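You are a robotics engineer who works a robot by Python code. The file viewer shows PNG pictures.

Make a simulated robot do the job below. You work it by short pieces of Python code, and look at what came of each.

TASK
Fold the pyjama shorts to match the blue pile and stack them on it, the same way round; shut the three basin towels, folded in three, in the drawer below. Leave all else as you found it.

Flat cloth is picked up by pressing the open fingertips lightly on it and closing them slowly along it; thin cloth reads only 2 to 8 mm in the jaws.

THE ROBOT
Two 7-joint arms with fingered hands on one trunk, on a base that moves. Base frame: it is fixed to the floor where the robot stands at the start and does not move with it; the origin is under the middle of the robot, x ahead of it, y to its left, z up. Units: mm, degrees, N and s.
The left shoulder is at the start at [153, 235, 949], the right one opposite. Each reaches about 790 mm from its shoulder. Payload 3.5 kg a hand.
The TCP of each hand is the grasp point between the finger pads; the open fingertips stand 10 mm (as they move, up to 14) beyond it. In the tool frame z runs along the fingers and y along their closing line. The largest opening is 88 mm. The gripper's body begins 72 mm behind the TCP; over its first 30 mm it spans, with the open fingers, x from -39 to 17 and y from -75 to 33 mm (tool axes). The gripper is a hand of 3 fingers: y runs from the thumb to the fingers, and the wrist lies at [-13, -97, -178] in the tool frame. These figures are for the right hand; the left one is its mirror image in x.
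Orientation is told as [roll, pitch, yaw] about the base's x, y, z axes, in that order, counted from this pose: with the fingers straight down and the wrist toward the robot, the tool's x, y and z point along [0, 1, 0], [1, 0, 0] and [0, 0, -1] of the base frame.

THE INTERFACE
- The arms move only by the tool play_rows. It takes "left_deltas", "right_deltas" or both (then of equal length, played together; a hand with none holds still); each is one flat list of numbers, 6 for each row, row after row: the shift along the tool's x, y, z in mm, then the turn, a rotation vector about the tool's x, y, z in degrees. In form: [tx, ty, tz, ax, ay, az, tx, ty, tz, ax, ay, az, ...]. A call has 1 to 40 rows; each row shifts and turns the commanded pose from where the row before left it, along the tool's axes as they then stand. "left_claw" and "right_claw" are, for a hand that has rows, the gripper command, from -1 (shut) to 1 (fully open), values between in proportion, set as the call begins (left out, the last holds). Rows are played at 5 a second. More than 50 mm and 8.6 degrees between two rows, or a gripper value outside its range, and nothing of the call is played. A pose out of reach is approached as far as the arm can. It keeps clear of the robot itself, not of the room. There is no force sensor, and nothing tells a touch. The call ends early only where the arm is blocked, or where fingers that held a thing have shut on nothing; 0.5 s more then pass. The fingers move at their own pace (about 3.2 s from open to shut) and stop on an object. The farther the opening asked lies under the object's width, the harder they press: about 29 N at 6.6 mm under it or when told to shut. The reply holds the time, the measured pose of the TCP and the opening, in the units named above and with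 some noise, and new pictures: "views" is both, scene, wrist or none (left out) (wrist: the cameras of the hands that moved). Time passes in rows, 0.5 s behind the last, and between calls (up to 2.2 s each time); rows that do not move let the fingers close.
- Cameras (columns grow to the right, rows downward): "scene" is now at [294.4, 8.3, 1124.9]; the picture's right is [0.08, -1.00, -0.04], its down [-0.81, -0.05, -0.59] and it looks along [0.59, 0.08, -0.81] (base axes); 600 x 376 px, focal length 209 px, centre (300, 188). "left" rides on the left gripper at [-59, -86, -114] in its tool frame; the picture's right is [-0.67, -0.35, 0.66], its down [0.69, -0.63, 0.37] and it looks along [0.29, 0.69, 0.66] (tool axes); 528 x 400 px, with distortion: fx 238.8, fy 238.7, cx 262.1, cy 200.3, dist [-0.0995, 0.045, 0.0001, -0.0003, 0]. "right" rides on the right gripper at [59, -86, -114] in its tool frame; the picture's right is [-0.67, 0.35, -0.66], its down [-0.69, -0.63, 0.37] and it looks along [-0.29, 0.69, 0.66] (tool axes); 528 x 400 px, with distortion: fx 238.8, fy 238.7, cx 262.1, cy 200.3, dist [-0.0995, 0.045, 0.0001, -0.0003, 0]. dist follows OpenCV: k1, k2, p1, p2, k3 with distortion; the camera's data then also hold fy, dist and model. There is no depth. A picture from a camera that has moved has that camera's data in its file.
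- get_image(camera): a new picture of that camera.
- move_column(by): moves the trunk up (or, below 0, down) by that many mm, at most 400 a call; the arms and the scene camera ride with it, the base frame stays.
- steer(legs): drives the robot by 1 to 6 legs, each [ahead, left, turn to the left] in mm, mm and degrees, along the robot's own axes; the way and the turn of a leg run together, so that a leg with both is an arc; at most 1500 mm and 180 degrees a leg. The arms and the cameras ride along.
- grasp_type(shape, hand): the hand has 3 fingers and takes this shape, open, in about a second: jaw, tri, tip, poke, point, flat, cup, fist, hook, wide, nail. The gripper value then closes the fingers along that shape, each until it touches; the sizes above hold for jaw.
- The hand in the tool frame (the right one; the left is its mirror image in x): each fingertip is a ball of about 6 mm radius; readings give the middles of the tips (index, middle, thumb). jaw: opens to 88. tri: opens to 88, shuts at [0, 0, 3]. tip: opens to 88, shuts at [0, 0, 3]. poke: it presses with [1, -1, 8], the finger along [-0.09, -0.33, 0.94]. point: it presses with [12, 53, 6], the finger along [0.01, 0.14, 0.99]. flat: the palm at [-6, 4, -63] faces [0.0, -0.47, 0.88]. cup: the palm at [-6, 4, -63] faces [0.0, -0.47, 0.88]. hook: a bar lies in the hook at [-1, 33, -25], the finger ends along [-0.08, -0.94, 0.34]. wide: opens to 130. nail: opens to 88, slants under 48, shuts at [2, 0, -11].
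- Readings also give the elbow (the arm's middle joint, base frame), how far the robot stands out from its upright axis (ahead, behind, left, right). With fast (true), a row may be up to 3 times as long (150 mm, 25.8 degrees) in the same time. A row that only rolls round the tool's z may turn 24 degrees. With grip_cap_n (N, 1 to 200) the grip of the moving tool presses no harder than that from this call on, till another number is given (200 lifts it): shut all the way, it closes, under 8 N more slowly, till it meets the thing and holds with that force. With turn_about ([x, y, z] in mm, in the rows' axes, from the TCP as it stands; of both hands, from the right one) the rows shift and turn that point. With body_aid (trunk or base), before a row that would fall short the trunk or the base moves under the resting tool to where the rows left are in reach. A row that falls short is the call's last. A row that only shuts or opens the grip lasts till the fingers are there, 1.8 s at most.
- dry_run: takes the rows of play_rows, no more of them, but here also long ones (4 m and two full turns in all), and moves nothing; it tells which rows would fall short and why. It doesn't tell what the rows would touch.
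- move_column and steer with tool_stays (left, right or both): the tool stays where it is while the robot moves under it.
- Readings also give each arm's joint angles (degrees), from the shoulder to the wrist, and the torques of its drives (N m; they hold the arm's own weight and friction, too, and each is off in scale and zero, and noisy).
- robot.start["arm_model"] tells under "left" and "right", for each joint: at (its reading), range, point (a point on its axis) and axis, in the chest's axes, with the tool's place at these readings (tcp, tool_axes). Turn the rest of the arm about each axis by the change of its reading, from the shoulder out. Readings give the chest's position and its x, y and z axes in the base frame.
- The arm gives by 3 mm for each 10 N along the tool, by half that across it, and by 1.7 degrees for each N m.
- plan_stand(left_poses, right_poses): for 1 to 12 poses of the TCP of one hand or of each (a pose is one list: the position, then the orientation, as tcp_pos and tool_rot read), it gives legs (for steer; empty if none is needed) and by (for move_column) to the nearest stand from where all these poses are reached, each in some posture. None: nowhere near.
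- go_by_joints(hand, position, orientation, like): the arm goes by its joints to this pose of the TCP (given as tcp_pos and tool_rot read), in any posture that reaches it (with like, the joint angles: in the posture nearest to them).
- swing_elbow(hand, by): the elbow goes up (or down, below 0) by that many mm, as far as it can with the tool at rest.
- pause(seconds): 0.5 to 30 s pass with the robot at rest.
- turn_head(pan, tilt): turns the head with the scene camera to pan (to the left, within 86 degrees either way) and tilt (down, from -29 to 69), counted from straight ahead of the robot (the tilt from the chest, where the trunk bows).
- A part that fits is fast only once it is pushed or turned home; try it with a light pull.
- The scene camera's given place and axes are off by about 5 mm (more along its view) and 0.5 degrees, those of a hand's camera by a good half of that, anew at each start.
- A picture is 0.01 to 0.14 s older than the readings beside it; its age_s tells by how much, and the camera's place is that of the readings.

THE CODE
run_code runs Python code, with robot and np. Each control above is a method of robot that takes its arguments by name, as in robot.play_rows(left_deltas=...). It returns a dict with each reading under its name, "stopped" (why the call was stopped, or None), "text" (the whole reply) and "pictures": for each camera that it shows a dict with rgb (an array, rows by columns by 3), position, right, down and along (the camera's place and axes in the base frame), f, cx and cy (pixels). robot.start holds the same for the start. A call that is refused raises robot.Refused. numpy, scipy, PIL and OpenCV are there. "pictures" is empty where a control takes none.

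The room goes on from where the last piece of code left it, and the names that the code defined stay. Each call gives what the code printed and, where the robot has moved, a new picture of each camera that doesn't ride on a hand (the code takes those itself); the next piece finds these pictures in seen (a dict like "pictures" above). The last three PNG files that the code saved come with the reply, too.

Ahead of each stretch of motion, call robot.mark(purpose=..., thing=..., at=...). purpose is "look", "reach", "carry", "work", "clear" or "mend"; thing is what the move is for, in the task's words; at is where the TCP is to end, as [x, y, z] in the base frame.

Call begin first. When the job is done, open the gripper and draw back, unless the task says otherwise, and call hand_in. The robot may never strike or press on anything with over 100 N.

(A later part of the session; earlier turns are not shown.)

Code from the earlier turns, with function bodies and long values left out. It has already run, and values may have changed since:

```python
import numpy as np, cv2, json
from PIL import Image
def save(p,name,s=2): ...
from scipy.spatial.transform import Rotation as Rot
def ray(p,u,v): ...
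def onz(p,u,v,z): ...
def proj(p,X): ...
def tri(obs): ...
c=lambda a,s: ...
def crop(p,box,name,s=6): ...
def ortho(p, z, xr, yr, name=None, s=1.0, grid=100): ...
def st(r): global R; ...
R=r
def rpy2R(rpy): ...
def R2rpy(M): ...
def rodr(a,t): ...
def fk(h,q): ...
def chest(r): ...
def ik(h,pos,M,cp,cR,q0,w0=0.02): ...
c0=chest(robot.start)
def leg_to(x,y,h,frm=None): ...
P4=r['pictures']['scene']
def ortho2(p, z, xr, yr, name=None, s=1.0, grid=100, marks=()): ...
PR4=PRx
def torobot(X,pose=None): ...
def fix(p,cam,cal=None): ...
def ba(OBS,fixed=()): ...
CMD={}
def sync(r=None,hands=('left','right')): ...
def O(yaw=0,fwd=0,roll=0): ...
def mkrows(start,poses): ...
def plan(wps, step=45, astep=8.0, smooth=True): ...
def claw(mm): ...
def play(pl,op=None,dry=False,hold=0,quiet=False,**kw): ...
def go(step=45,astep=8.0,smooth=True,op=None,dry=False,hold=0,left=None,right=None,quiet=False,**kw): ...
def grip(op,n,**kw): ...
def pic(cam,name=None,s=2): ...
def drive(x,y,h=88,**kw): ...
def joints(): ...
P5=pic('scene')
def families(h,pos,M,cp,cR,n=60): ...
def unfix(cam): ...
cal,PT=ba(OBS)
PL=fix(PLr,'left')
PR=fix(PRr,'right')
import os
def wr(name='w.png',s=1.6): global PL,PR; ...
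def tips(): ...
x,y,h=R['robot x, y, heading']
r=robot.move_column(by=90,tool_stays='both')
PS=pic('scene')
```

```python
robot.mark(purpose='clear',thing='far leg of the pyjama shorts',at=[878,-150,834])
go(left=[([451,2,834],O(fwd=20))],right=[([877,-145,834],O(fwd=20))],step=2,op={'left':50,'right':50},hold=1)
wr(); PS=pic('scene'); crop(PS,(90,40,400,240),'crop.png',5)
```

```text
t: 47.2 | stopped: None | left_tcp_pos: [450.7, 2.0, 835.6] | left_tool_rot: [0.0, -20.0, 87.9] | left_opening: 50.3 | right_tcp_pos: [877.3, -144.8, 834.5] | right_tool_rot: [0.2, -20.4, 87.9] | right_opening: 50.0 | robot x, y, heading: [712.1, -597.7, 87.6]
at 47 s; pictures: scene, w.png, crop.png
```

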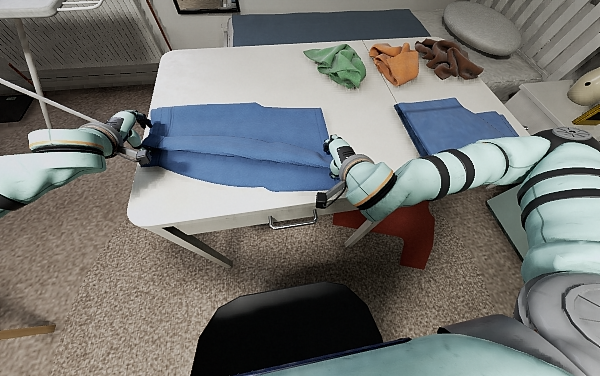

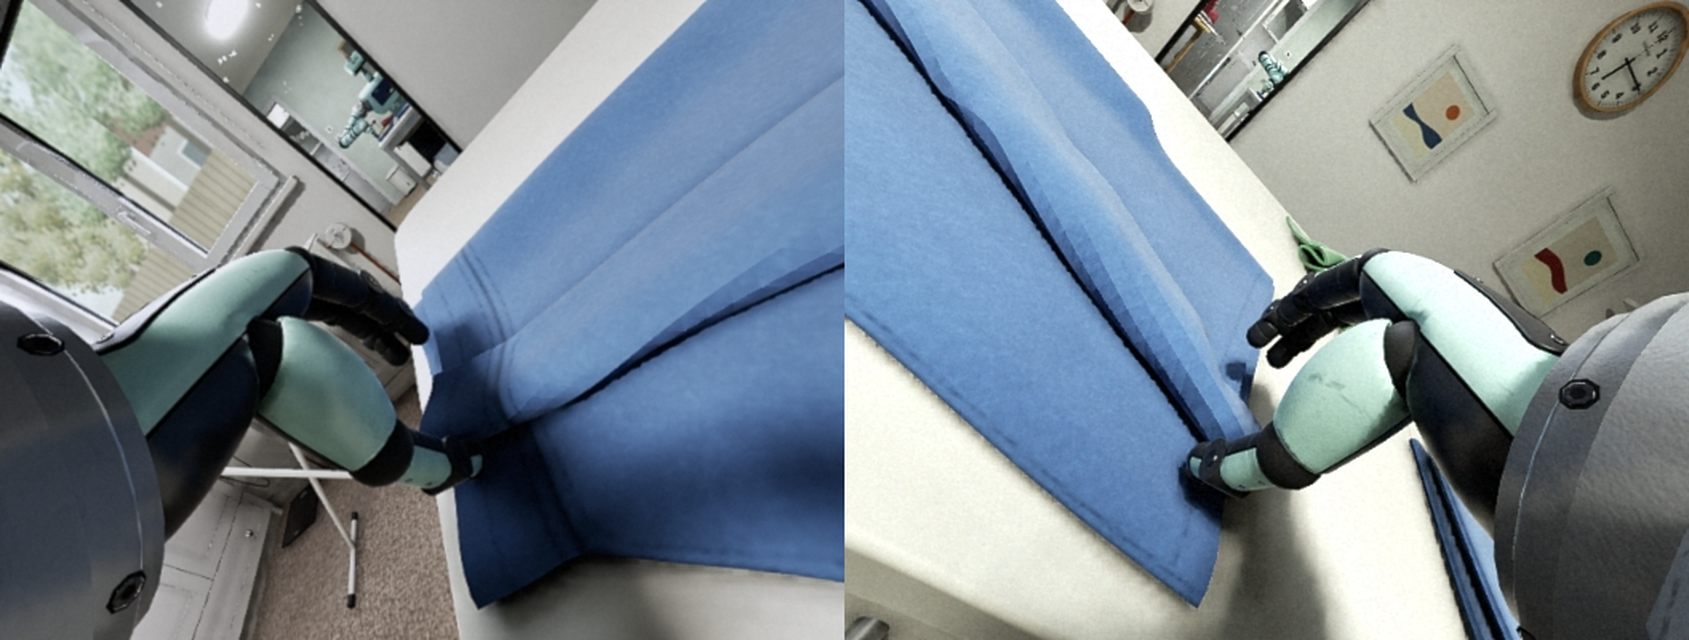

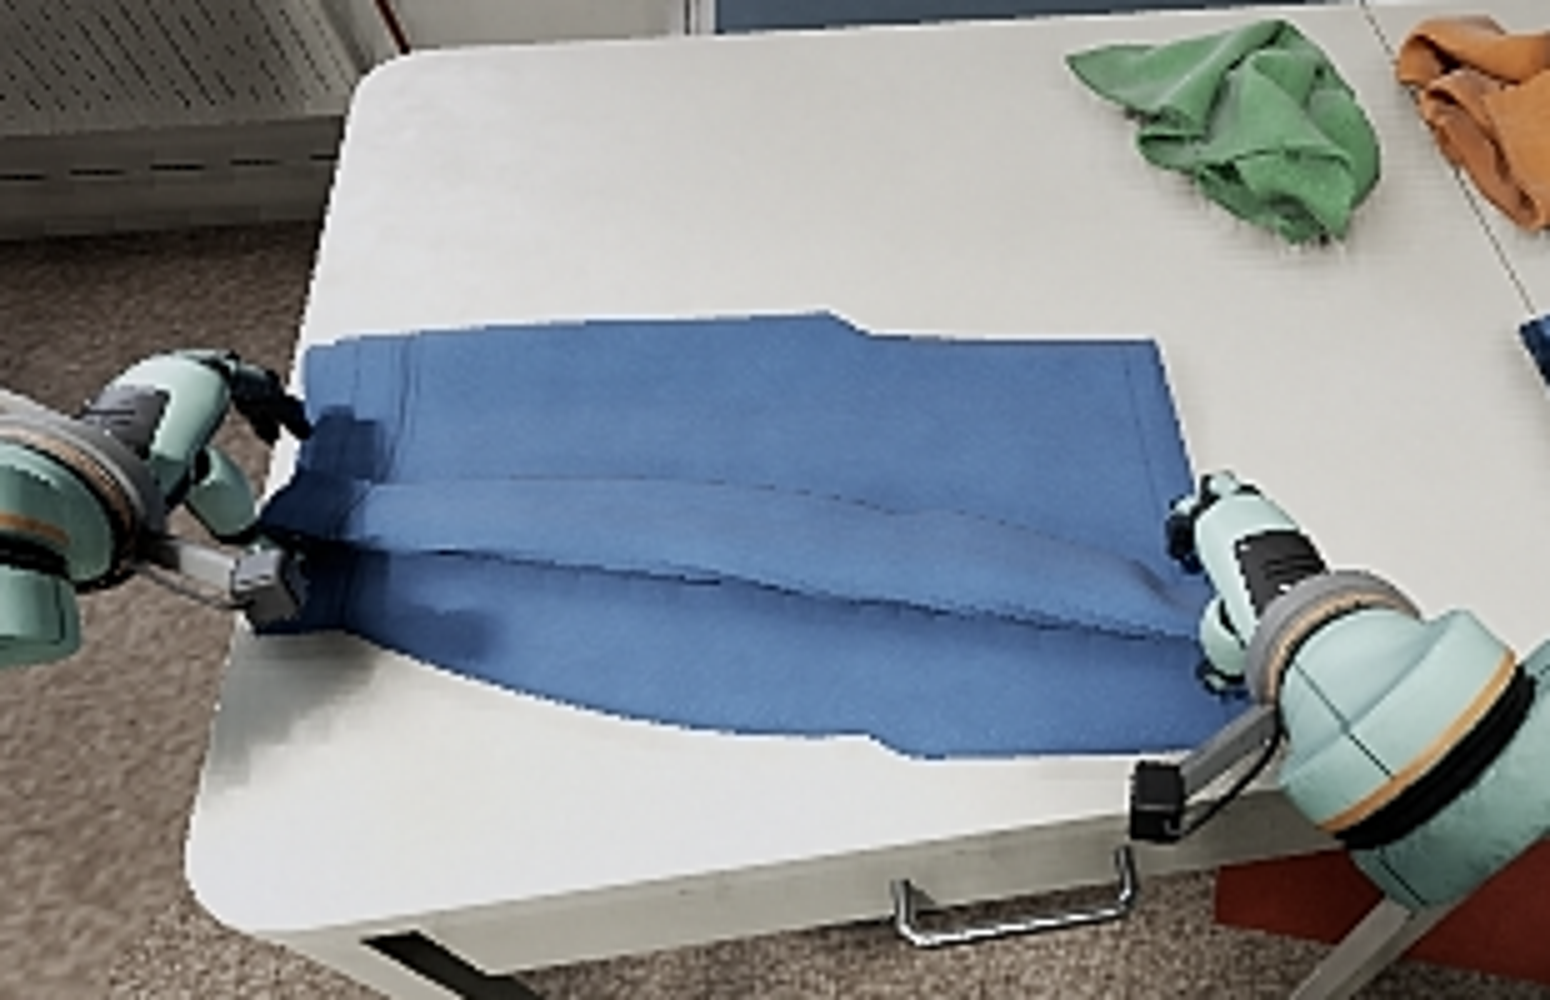

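```python
ortho2(PS,810,(380,1000),(-260,200),'top.png',s=2.2,grid=50)
def dump(p,name,s=3,gain=1.0,box=None):
    a=np.asarray(p['rgb']).astype(float)/255; a=(np.clip(a,0,1)**(1/gain)*255).astype(np.uint8)
    im=Image.fromarray(a)
    if box: im=im.crop(box)
    im.resize((int(im.width*s),int(im.height*s)),Image.BICUBIC).save(name)
dump(PL,'left.png',4,1.8,(200,100,528,400)); dump(PR,'right.png',4,1.5,(0,50,340,400))
tips()
```

```text
tips [[-5.6, 31.5, 3.1], [8.7, 31.5, 3.0], [0.5, -32.2, 1.4]] [[5.2, 31.4, 3.0], [-9.3, 31.0, 3.1], [0.0, -33.0, 1.9]]
at 47 s; pictures: top.png, left.png, right.png
```

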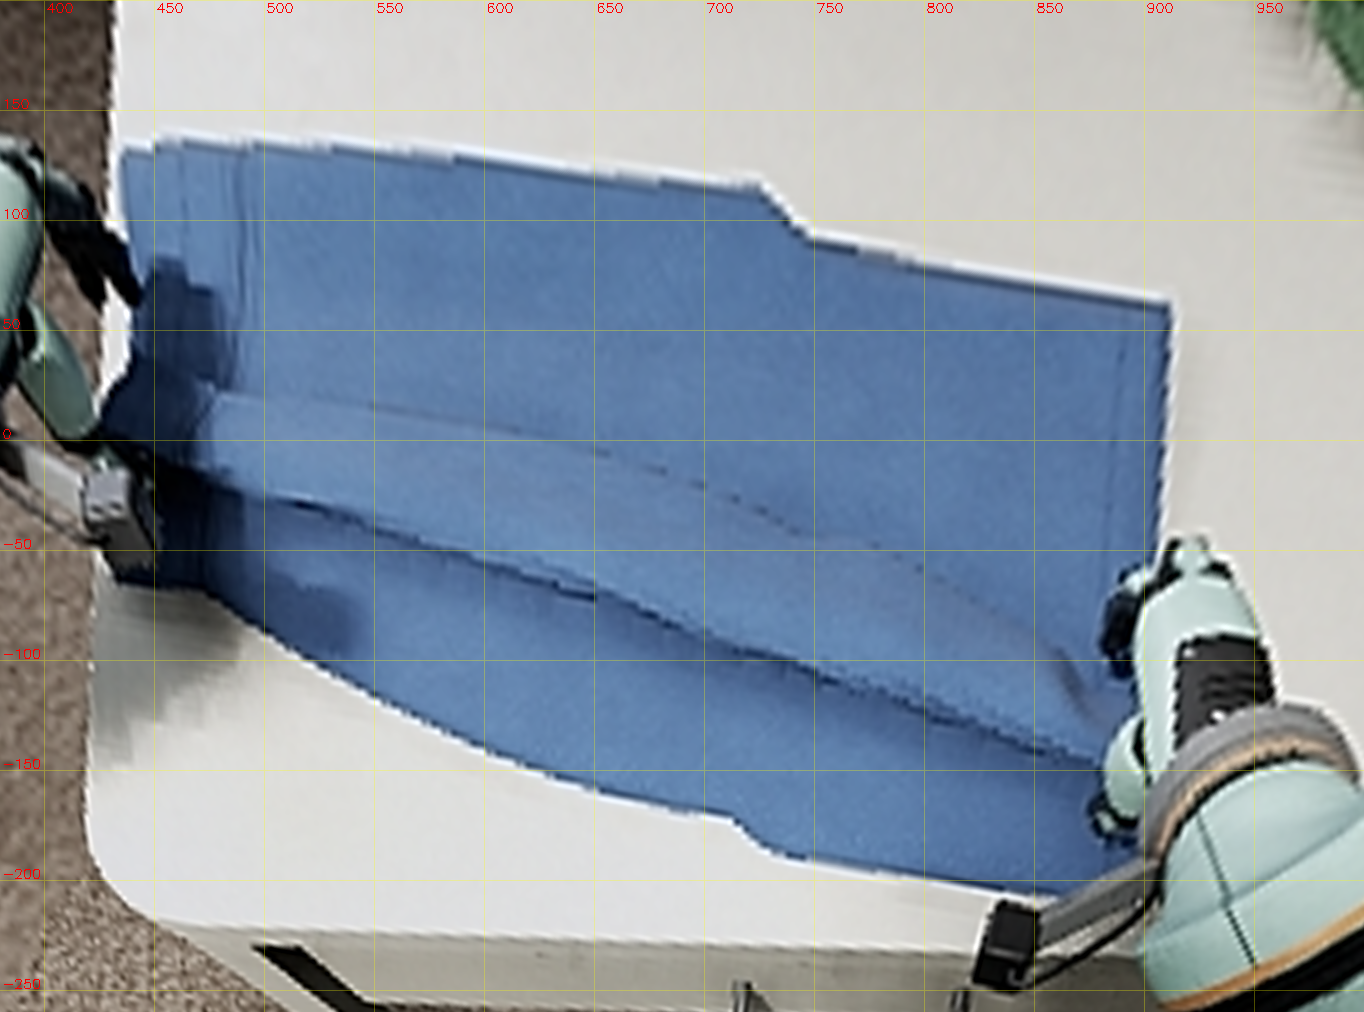

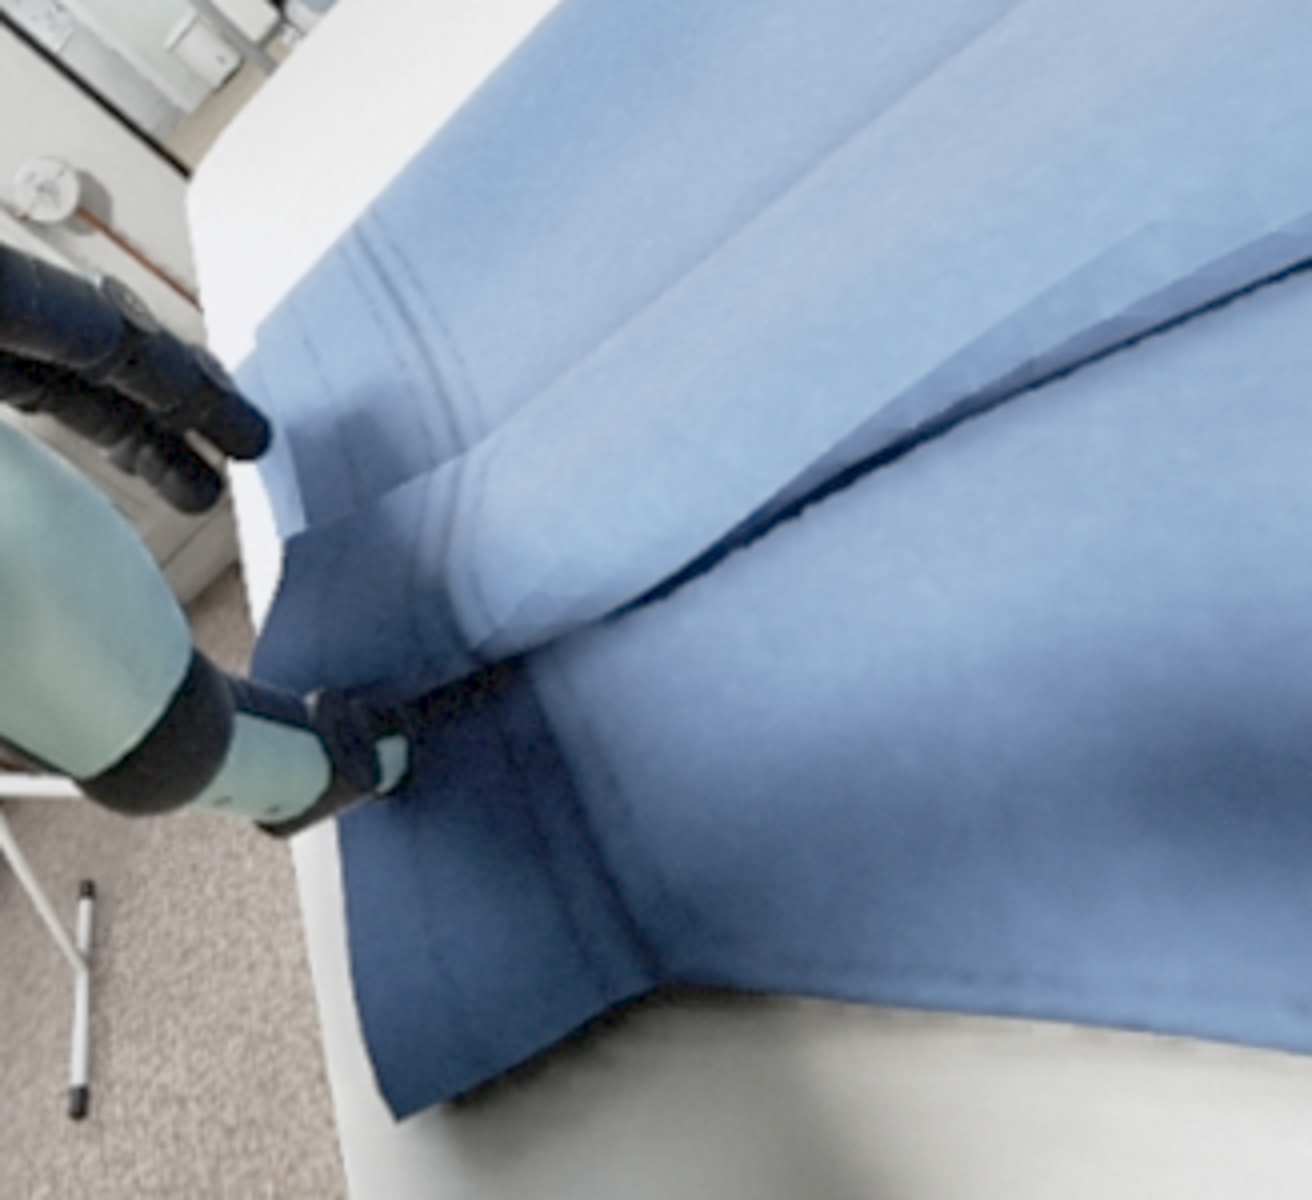

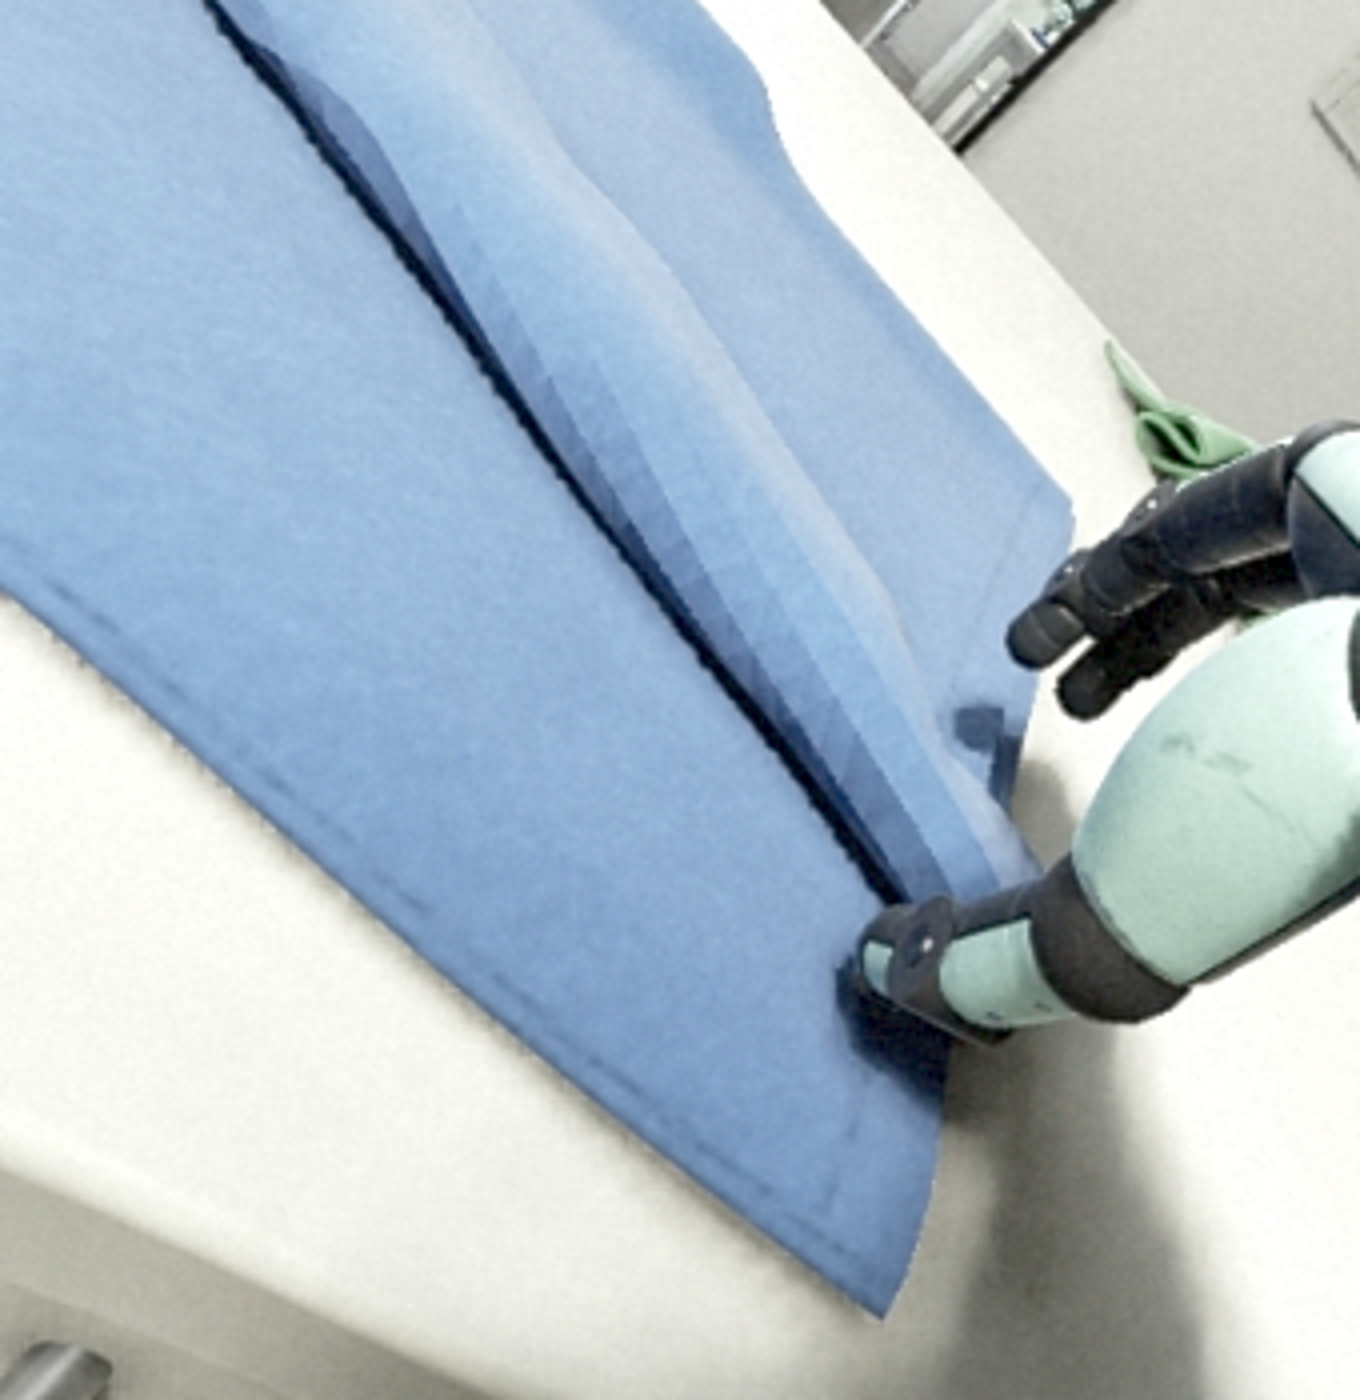

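```python
print(tri([(PL,318.4,212.1),(PS,*proj(PS,[487,22,810]))]), tri([(PR,267.6,174.6),(PS,*proj(PS,[912,63,810]))]), tri([(PR,220.5,379),(PS,*proj(PS,[899,-210,804]))]))
def viaTip(h,tip,M,op,thumb=False):
    loc=np.array([0,-(op/2+6.5),2.]) if thumb else np.array([2 if h=='left' else -2,op/2+6,3.])
    return (np.array(tip,float)-M@loc,M)
Mw=O(yaw=-14,fwd=-18)
robot.mark(purpose='mend',thing='turned-back edge of the pyjama shorts',at=[795,-48,815])
go(left=[([470,5,865],O(yaw=-4,fwd=8)),viaTip('left',[570,28,845],Mw,70),viaTip('left',[575,22,816],Mw,70)],
   right=[([865,-135,865],O(yaw=-4,fwd=8)),viaTip('right',[800,-44,845],Mw,70),viaTip('right',[797,-50,816],Mw,70)],step=[30,30,10],op={'left':70,'right':70})
def tipw(h):
    M=rpy2R(R[h+'_tool_rot']); return (np.array(R[h+'_tcp_pos'])+np.array(R[h+'_fingertips'])@M.T).round(1)
print(tipw('left'),tipw('right')); wr()
```

```text
(array([484.4,  25.6, 808.5]), [1.9, 1.9]) (array([910.7,  66.3, 807. ]), [2.4, 2.4]) (array([ 900.3, -207.3,  800.5]), [1.0, 1.0])
t: 49.5 | stopped: None | left_tcp_pos: [566.1, -15.3, 832.4] | left_tool_rot: [0.3, 17.7, 74.1] | left_opening: 69.9 | right_tcp_pos: [784.6, -86.4, 832.4] | right_tool_rot: [0.0, 17.8, 74.0] | right_opening: 69.6 | robot x, y, heading: [712.1, -597.7, 87.6]
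[[581.   19.5 816.4]
 [567.1  24.1 817.3]
 [555.5 -54.7 843.4]] [[ 789.7  -48.5  816.8]
 [ 803.9  -52.9  817.2]
 [ 773.1 -125.7  842.4]]
at 49 s; pictures: scene, w.png
```

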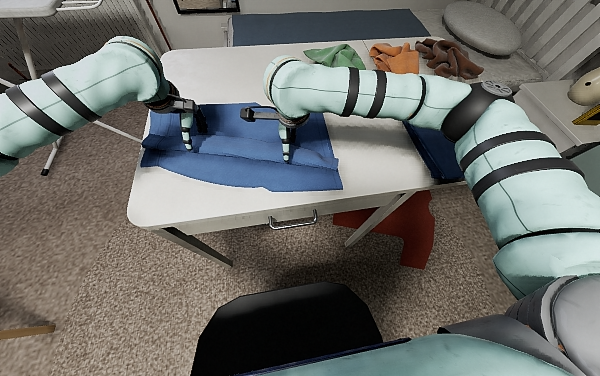

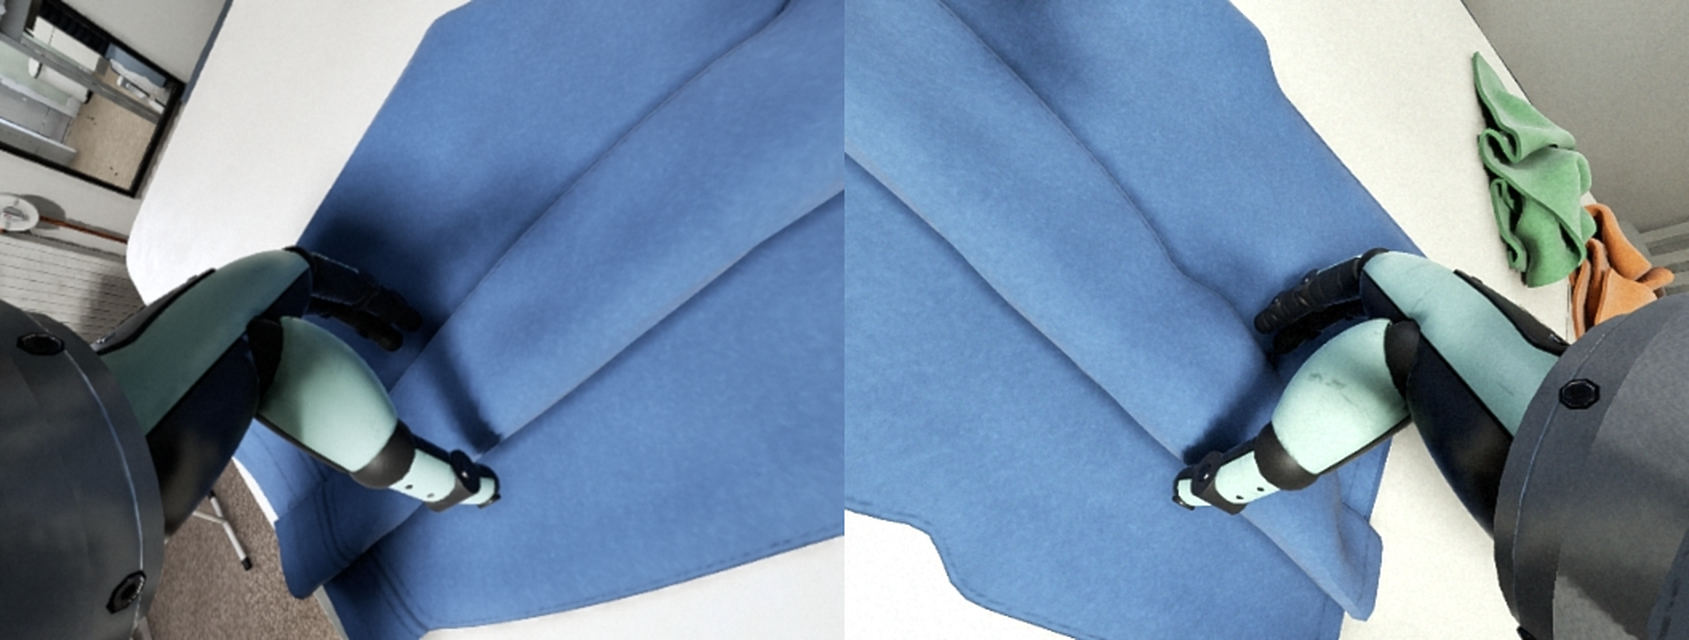

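```python
dv=np.array([-0.28,-0.96,0])
L0=CMD['left'][0]+[0,0,-5]; R0_=CMD['right'][0]+[0,0,-5]
go(left=[(L0,None),(L0+50*dv,None)],right=[(R0_,None),(R0_+50*dv,None)],step=[3,8],smooth=False)
print(tipw('left'),tipw('right')); wr()
```

```text
t: 51.7 | stopped: None | left_tcp_pos: [552.1, -62.6, 828.0] | left_tool_rot: [0.2, 17.6, 74.2] | left_opening: 70.1 | right_tcp_pos: [770.7, -133.9, 827.7] | right_tool_rot: [-0.1, 17.7, 74.0] | right_opening: 69.2 | robot x, y, heading: [712.1, -597.7, 87.6]
[[ 566.7  -26.8  813.1]
 [ 553.1  -23.1  813. ]
 [ 541.6 -102.   838.9]] [[ 775.9  -96.   812.1]
 [ 790.  -100.3  812.6]
 [ 759.2 -173.2  837.6]]
at 52 s; pictures: scene, w.png
```

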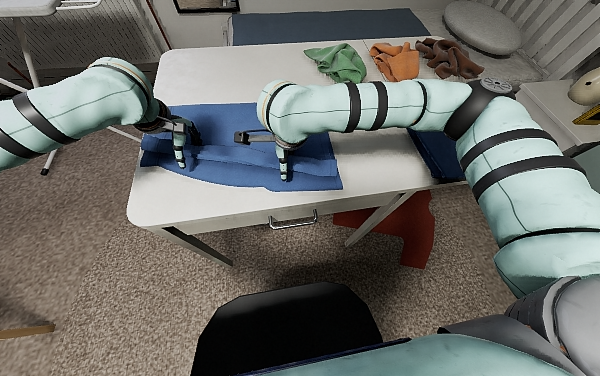

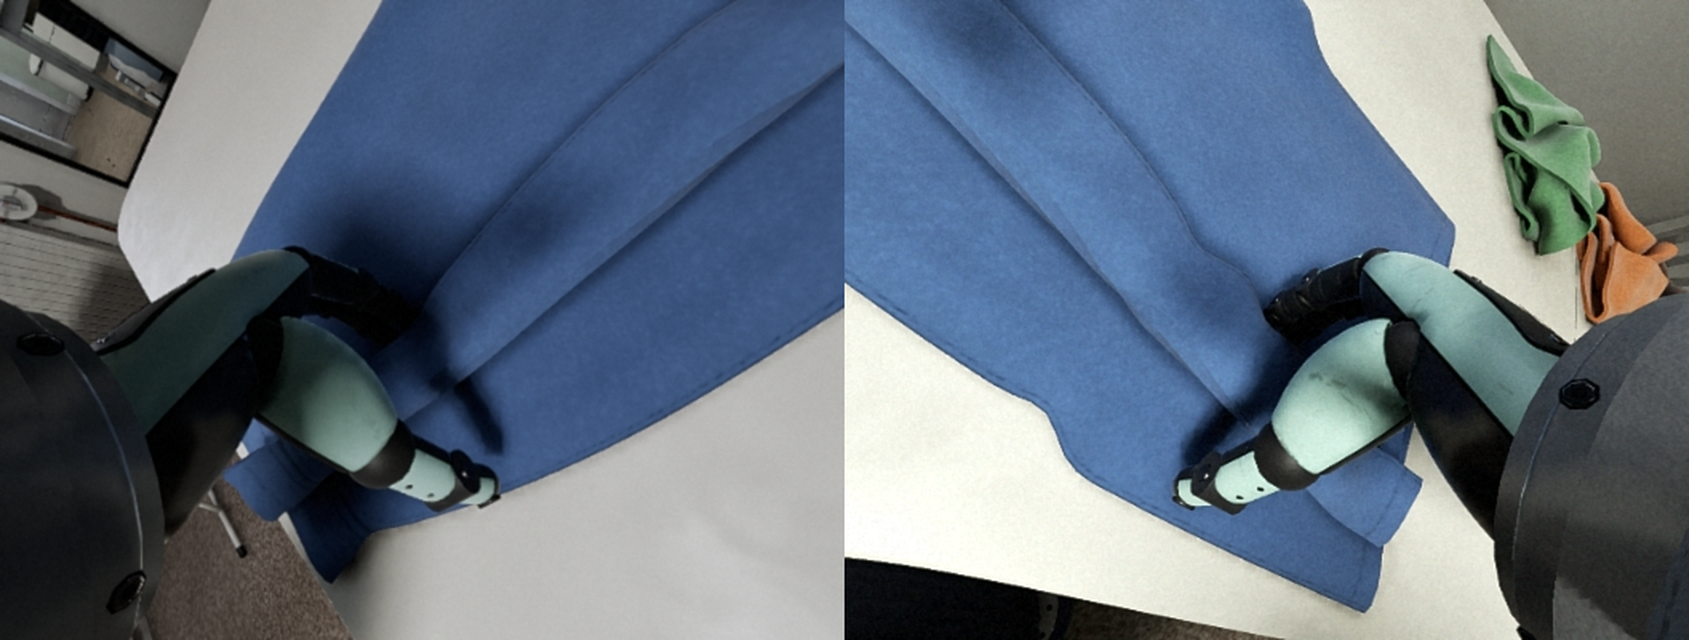

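```python
L0=CMD['left'][0]; R0_=CMD['right'][0]
go(left=[(L0+95*dv,None),(L0+112*dv+[0,0,10],None),(L0+118*dv+[0,0,45],None)],right=[(R0_+95*dv,None),(R0_+112*dv+[0,0,10],None),(R0_+118*dv+[0,0,45],None)],step=[10,10,20])
print(tipw('left'),tipw('right')); wr(); PS=pic('scene'); ortho2(PS,805,(380,1000),(-260,200),'top.png',s=2.2,grid=50);
```

```text
t: 55.1 | stopped: None | left_tcp_pos: [519.8, -176.6, 871.9] | left_tool_rot: [0.2, 17.7, 74.1] | left_opening: 70.1 | right_tcp_pos: [738.2, -247.3, 871.7] | right_tool_rot: [-0.1, 17.8, 73.9] | right_opening: 68.5 | robot x, y, heading: [712.1, -597.7, 87.6]
[[ 534.4 -140.9  856.9]
 [ 520.8 -137.2  856.8]
 [ 509.2 -216.   882.9]] [[ 743.4 -209.4  856.1]
 [ 757.6 -213.8  856.5]
 [ 726.7 -286.5  881.7]]
at 55 s; pictures: scene, w.png, top.png
```

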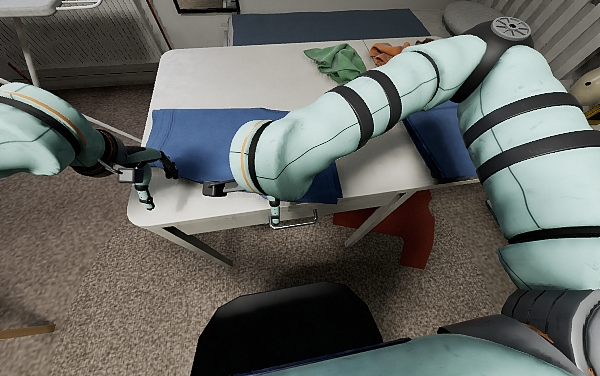

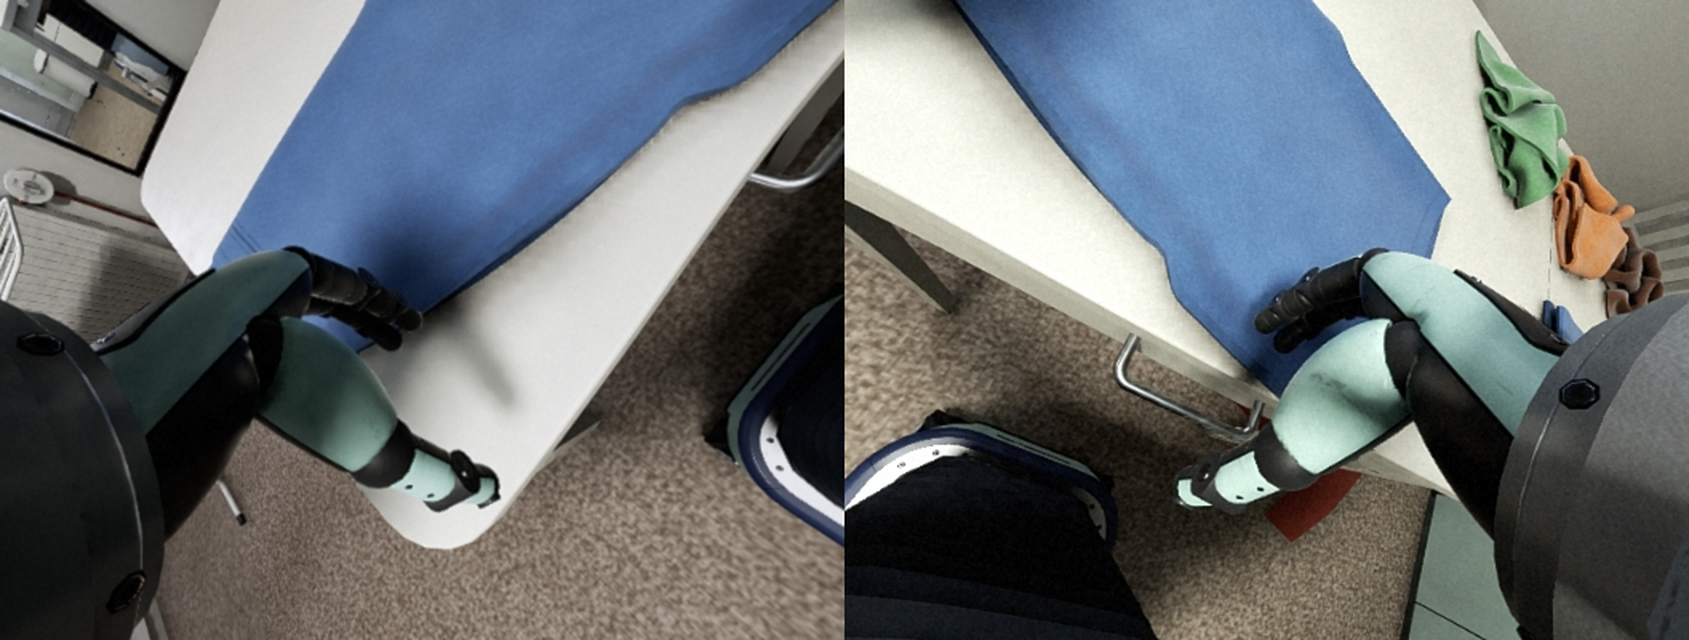

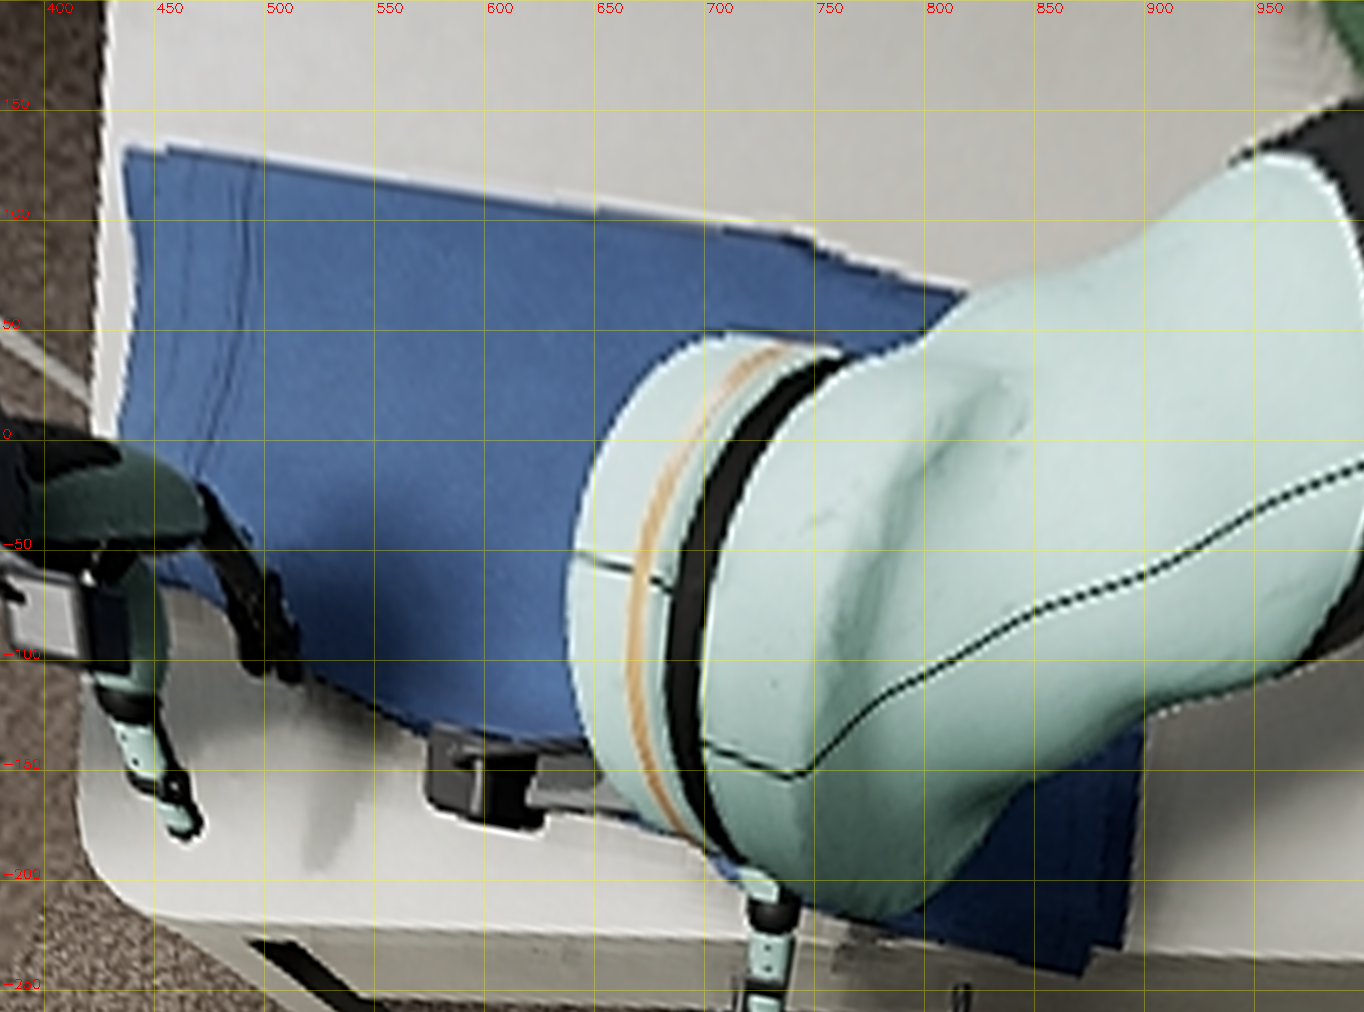

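```python
print('wood leg',onz(fix(P4,'scene'),c(178,3),c(1025,3),0))
print(R['chest position'],R['chest axes']); joints()
def relchest(r):
    cp,cR=chest(r); x,y,h=r['robot x, y, heading']; Z=Rot.from_euler('z',h,degrees=True).as_matrix()
    return Z.T@(cp-[x,y,0]),Z.T@cR
c90=relchest(R); print(c90)
def chestAt(x,y,h,cc):
    Z=Rot.from_euler('z',h,degrees=True).as_matrix(); return Z@cc[0]+[x,y,0],Z@cc[1]
QN=np.array([88,60,-51,100,86,-92,87.])
def chk(h,pos,M,stand,cc,q0=QN):
    cp,cR=chestAt(*stand,cc); qq,e=ik(h,pos,M,cp,cR,q0,w0=0.03); pts=cp+fk(h,qq)[2]@cR.T
    print(h,np.round(pos),'err',round(e),qq.round(),'elb',pts[3].round(),'wr',pts[5].round()); return qq
print('A'); chk('left',[418,110,805],O(-94,35),(500,-530,88),c90); chk('right',[412,-40,805],O(86,-35),(500,-530,88),c90)
print('B'); chk('left',[945,65,825],O(-94,-25),(880,-530,88),c90); chk('right',[930,-85,825],O(86,25),(880,-530,88),c90)
print('C'); chk('left',[685,85,808],O(-94,30),(590,-540,88),c90); chk('right',[665,-165,808],O(-94,30),(590,-540,88),c90); chk('right',[665,-165,808],O(86,-30),(590,-540,88),c90)
print('C2'); chk('left',[685,85,808],O(-94,30),(480,-560,55),c90); chk('right',[665,-165,808],O(-94,30),(480,-560,55),c90)
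print('D'); chk('left',[1160,-225,835],O(0,30),(1280,-720,88),c90); chk('right',[1410,-235,835],O(180,-30),(1280,-720,88),c90); chk('right',[1410,-235,835],O(0,30),(1280,-720,88),c90)
P4c=fix(P4,'scene'); P5c=P5
ortho2(P4c,816,(1080,1540),(-300,100),'a.png',s=1.8,grid=50); ortho2(fix(PR4,'right'),816,(1080,1540),(-300,100),'b.png',s=1.8,grid=50)
Image.fromarray(np.hstack([np.array(Image.open('a.png')),np.array(Image.open('b.png'))])).save('top.png'); os.remove('a.png'); os.remove('b.png')
print('pile waist corner',tri([(P4c,c(128,10)+345,c(186,10)+120),(fix(PR4,'right'),c(483,2),c(406,2))]),'front',tri([(P4c,c(438,10)+345,c(780,10)+120),(fix(PR4,'right'),c(306,2),c(724,2))]),'hem',tri([(P4c,c(925,10)+345,c(240,10)+120),(fix(PR4,'right'),c(657,2),c(644,2))]),'hem2',tri([(P4c,c(985,10)+345,c(272,10)+120),(fix(PR4,'right'),c(662,2),c(663,2))]))
```

```text
wood leg [-390.85 -304.84    0.  ]
[713.9, -552.4, 1063.2] [[0.0384, 0.9672, -0.2509], [-0.9992, 0.0394, -0.001], [0.0089, 0.2508, 0.968]]
[[75.0, 81.9, -55.4, 136.2, 103.9, -94.1, 88.9], [103.6, 37.5, -76.2, 130.7, 118.0, -120.5, 169.6]] [[231.0, -318.0, 1081.0], [1015.0, -208.0, 1095.0]] [-147.0, 307.0]
(array([  45.34,    0.1 , 1063.2 ]), array([[ 0.97, -0.  ,  0.25],
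       [ 0.  ,  1.  ,  0.  ],
       [-0.25, -0.  ,  0.97]]))
A
left [418 110 805] err 0 [  75.   22.   -3.   23.  130. -113.  -60.] elb [ 242. -141.  950.] wr [239. 141. 895.]
right [412 -40 805] err 0 [  92.    3.  -60.   59.  106. -114.   22.] elb [ 646. -156.  992.] wr [ 391.  -25. 1006.]
B
left [945  65 825] err 0 [  94.    7.  -47.   38.  103. -106.  -16.] elb [ 744. -137. 1013.] wr [ 934.   79. 1027.]
right [930 -85 825] err 0 [ 41.  37. -25. 113. 106. -74. -17.] elb [1275. -289.  846.] wr [1093.  -89.  945.]
C
left [685  85 808] err 0 [ 82.   6. -15.  23. 118. -88. -62.] elb [ 423. -153.  960.] wr [514. 115. 914.]
right [ 665 -165  808] err 82 [  17.  -21.  -39.  103.  -25. -162.  150.] elb [ 704. -436.  781.] wr [ 540. -226.  888.]
right [ 665 -165  808] err 0 [  81.   43.  -67.  120.  110. -106.   40.] elb [ 947. -176.  996.] wr [ 661. -152. 1010.]
C2
left [685  85 808] err 0 [ 49.  34.  -3.  70. 111. -78. -39.] elb [ 343. -110.  866.] wr [514. 115. 914.]
right [ 665 -165  808] err 61 [  40.  -21.  -49.   83.    3. -162.  154.] elb [ 666. -454.  811.] wr [ 526. -218.  896.]
D
left [1160 -225  835] err 0 [  56.   55.  -63.  138.   29. -111.  121.] elb [ 855. -417.  931.] wr [1141. -397.  941.]
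right [1410 -235  835] err 140 [ 129.   56. -145.  120.  162.   -2.  170.] elb [1648. -386. 1208.] wr [1517. -303.  966.]
right [1410 -235  835] err 0 [  57.   50.  -64.  136.   31. -116.  123.] elb [1702. -432.  920.] wr [1417. -408.  941.]
pile waist corner (array([1128.3,    7.1,  847.7]), [0.6, 0.6]) front (array([1143. , -235.1,  822.1]), [1.9, 1.9]) hem (array([1452. ,  -31.7,  801.8]), [0.5, 0.5]) hem2 (array([1489.9,  -34.5,  781.9]), [0.3, 0.3])
at 55 s; pictures: top.png
```

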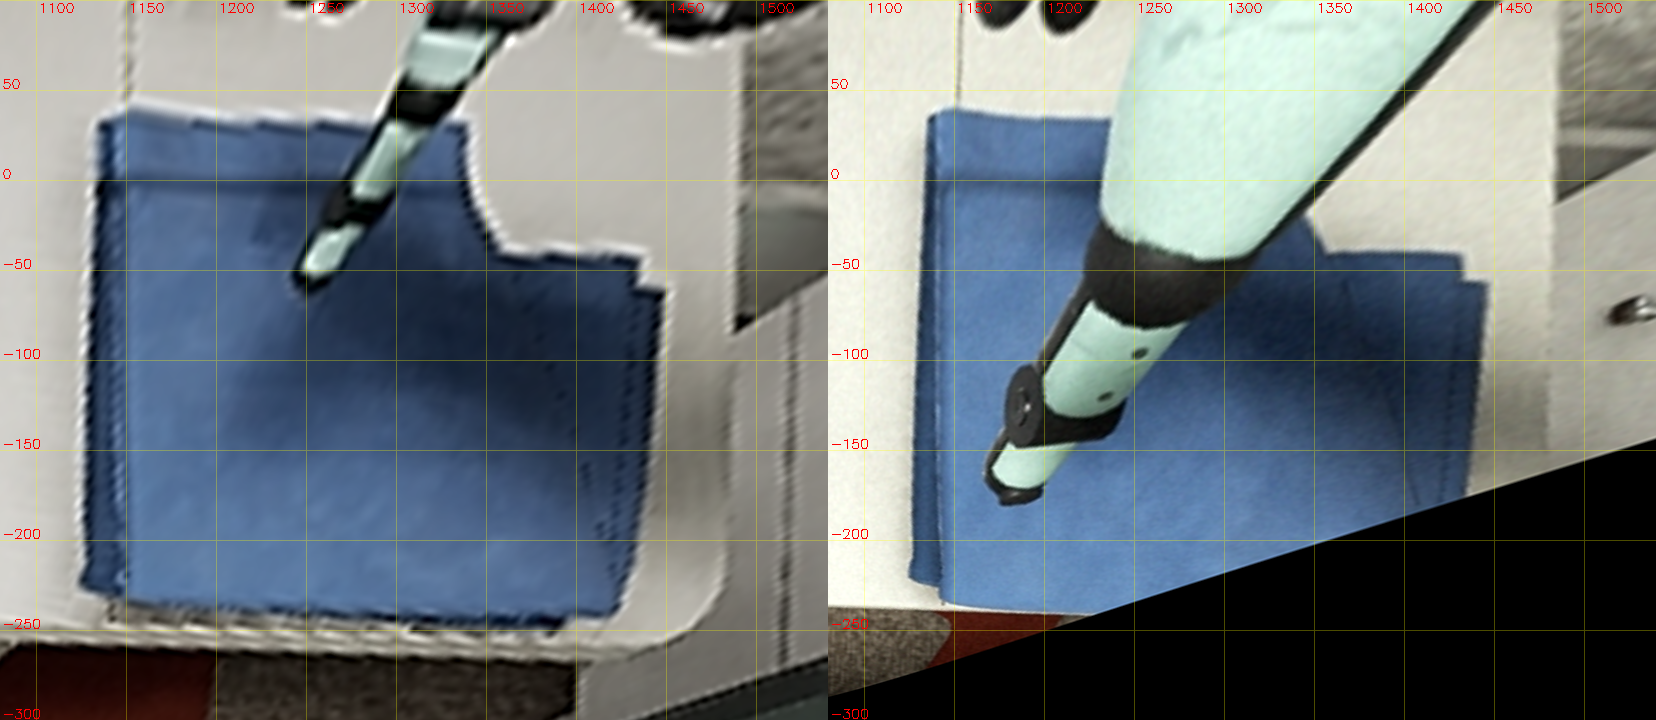

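```python
def E(yaw=0,fwd=0,roll=0): return O(yaw-92,fwd,roll)
for cc,nm in ((c90,'+90'),(c0,'0')):
  print(nm)
  for xr in (-60,):
    chk('left',[415,112,803],E(-20,35),(xr,60,-2),cc); chk('right',[408,-45,803],E(20,35),(xr,60,-2),cc)
  for xr in (170,):
    chk('left',[900,75,820],E(-20,-15),(xr,60,-2),cc); chk('right',[890,-80,820],E(20,-15),(xr,60,-2),cc)
    chk('left',[660,75,810],E(0,30),(xr,60,-2),cc); chk('right',[650,-160,810],E(0,30),(xr,60,-2),cc)
```

```text
+90
left [415 112 803] err 0 [ 54.  54. -71. 134.   4. -80. 107.] elb [236. 483. 918.] wr [254. 197. 893.]
right [408 -45 803] err 0 [ 53.  56. -71. 136.   4. -85. 111.] elb [ 200. -391.  923.] wr [ 237. -107.  893.]
left [900  75 820] err 15 [100.   9. -59.  11.  94. -72.  20.] elb [ 569.  199. 1042.] wr [ 841.  112. 1015.]
right [890 -80 820] err 0 [ 95.  19. -51.  21.  89. -79.  23.] elb [ 566. -163. 1033.] wr [ 847. -105. 1017.]
left [660  75 810] err 0 [  62.   34.  -71.  125.   30. -121.  126.] elb [511. 385. 891.] wr [488. 100. 916.]
right [ 650 -160  810] err 0 [ 48.  68. -62. 139.  19. -97. 121.] elb [ 395. -432.  959.] wr [ 477. -161.  916.]
0
left [415 112 803] err 45 [ 28. -21. -15. 142.  17. -95.  12.] elb [108. 167. 666.] wr [290. 167. 889.]
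right [408 -45 803] err 53 [ 28. -21. -16. 142.  10. -93.  14.] elb [ 97. -58. 666.] wr [280. -69. 888.]
left [900  75 820] err 0 [ 109.   27.  -50.   47.   96. -101.   48.] elb [635. 271. 953.] wr [ 861.  106. 1017.]
right [890 -80 820] err 0 [ 104.   39.  -50.   59.   99. -103.   53.] elb [ 611. -250.  944.] wr [ 848. -105. 1017.]
left [660  75 810] err 3 [  96.   41.  -73.  142.   86. -162.  170.] elb [622. 357. 899.] wr [491. 103. 916.]
right [ 650 -160  810] err 63 [  46.    4.   -1.  142.   35. -135.   56.] elb [ 441. -176.  671.] wr [ 547. -139.  935.]
at 55 s; pictures: none, as the robot has not moved
```

```python
def W(a,l,z,pose=None):
    x,y,h=pose if pose is not None else R['robot x, y, heading']; c_,s_=np.cos(np.radians(h)),np.sin(np.radians(h))
    return np.array([x+c_*a-s_*l,y+s_*a+c_*l,z])
def route(wp,obs,half=(250,240)):
    cur=list(R['robot x, y, heading']); legs=[]; mind=[1e9]*len(obs); minx=1e9
    for w in wp:
        lg=leg_to(*w,frm=cur); legs.append(lg); x,y,h=cur
        for k in range(50):
            hh=np.radians(h+lg[2]*(k+.5)/50); x+=(np.cos(hh)*lg[0]-np.sin(hh)*lg[1])/50; y+=(np.sin(hh)*lg[0]+np.cos(hh)*lg[1])/50
            for i,o in enumerate(obs):
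                d=torobot([o[0],o[1],0],[x,y,np.degrees(hh)]); mind[i]=min(mind[i],np.hypot(max(abs(d[0])-half[0],0),max(abs(d[1])-half[1],0)))
            minx=min(minx,x-half[0]*abs(np.cos(hh))-half[1]*abs(np.sin(hh)))
        cur=list(w)
    print('legs',legs,'clear',np.round(mind),'min x',round(minx)); return legs
OBST=[(432,-200),(465,-200),(1113,-215),(1390,-385),(1515,-430)]
legs=route([(220,-590,55),(-60,70,-2)],OBST)
robot.mark(purpose='reach',thing='waistband of the pyjama shorts, from the short end',at=[450,35,900])
go(left=[(W(510,60,905),O(-20,35))],right=[(W(510,-130,905),O(20,35))],dry=True)
```

```text
legs [[-152.5, 475.0, -32.6], [45.8, 746.0, -57.0]] clear [137. 139. 216. 437. 564.] min x -354
DRY 8 every row is in reach
left fingertips at the last pose, as now bent (base frame): [[692.0, -56.0, 927.0], [678.0, -50.0, 927.0], [661.0, -117.0, 880.0]]
right fingertips at the last pose, as now bent (base frame): [[849.0, -62.0, 927.0], [862.0, -58.0, 927.0], [875.0, -125.0, 880.0]]
at 55 s; pictures: scene
```

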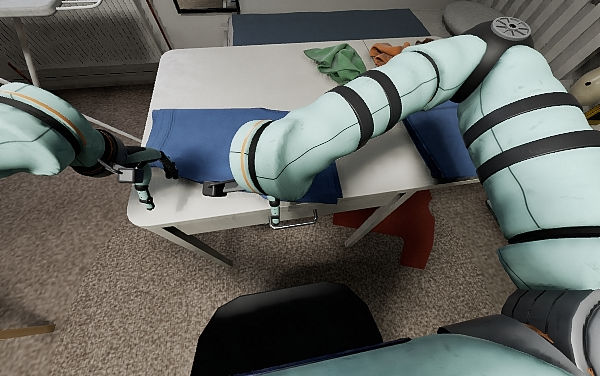

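```python
legs=route([(250,-560,50),(30,-230,8),(-40,70,-2)],OBST)
go(left=[(W(510,60,905),O(-20,35))],right=[(W(510,-130,905),O(20,35))],op={'left':50,'right':50})
PS=pic('scene'); ortho2(PS,805,(380,1000),(-260,200),'top.png',s=2.2,grid=50);
r=robot.steer(legs=legs); st(r); sync(r)
r=robot.turn_head(pan=-3,tilt=40); st(r)
PS=pic('scene','s1.png',2.5); wr()
```

```text
legs [[-134.4, 452.5, -37.6], [-33.2, 404.3, -42.0], [-54.3, 303.6, -10.0]] clear [123. 133. 216. 436. 563.] min x -298
t: 57.7 | stopped: None | left_tcp_pos: [674.3, -85.8, 906.0] | left_tool_rot: [0.2, -35.1, 67.9] | left_opening: 50.1 | right_tcp_pos: [864.9, -94.4, 905.8] | right_tool_rot: [0.1, -35.2, 107.8] | right_opening: 49.1 | robot x, y, heading: [712.1, -597.7, 87.6]
t: 64.4 | stopped: None | left_tcp_pos: [474.6, 99.0, 905.7] | left_tool_rot: [0.3, -35.0, -21.4] | left_opening: 50.1 | right_tcp_pos: [469.4, -92.5, 904.6] | right_tool_rot: [0.2, -35.2, 18.4] | right_opening: 49.1 | robot x, y, heading: [-43.0, 57.2, -1.4]
t: 65.5 | stopped: None | left_tcp_pos: [474.2, 101.0, 905.9] | left_tool_rot: [0.2, -35.1, -21.3] | left_opening: 50.1 | right_tcp_pos: [468.9, -90.5, 905.4] | right_tool_rot: [0.1, -35.2, 18.5] | right_opening: 49.1 | robot x, y, heading: [-43.0, 57.2, -1.4]
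at 65 s; pictures: scene, top.png, s1.png, w.png
```

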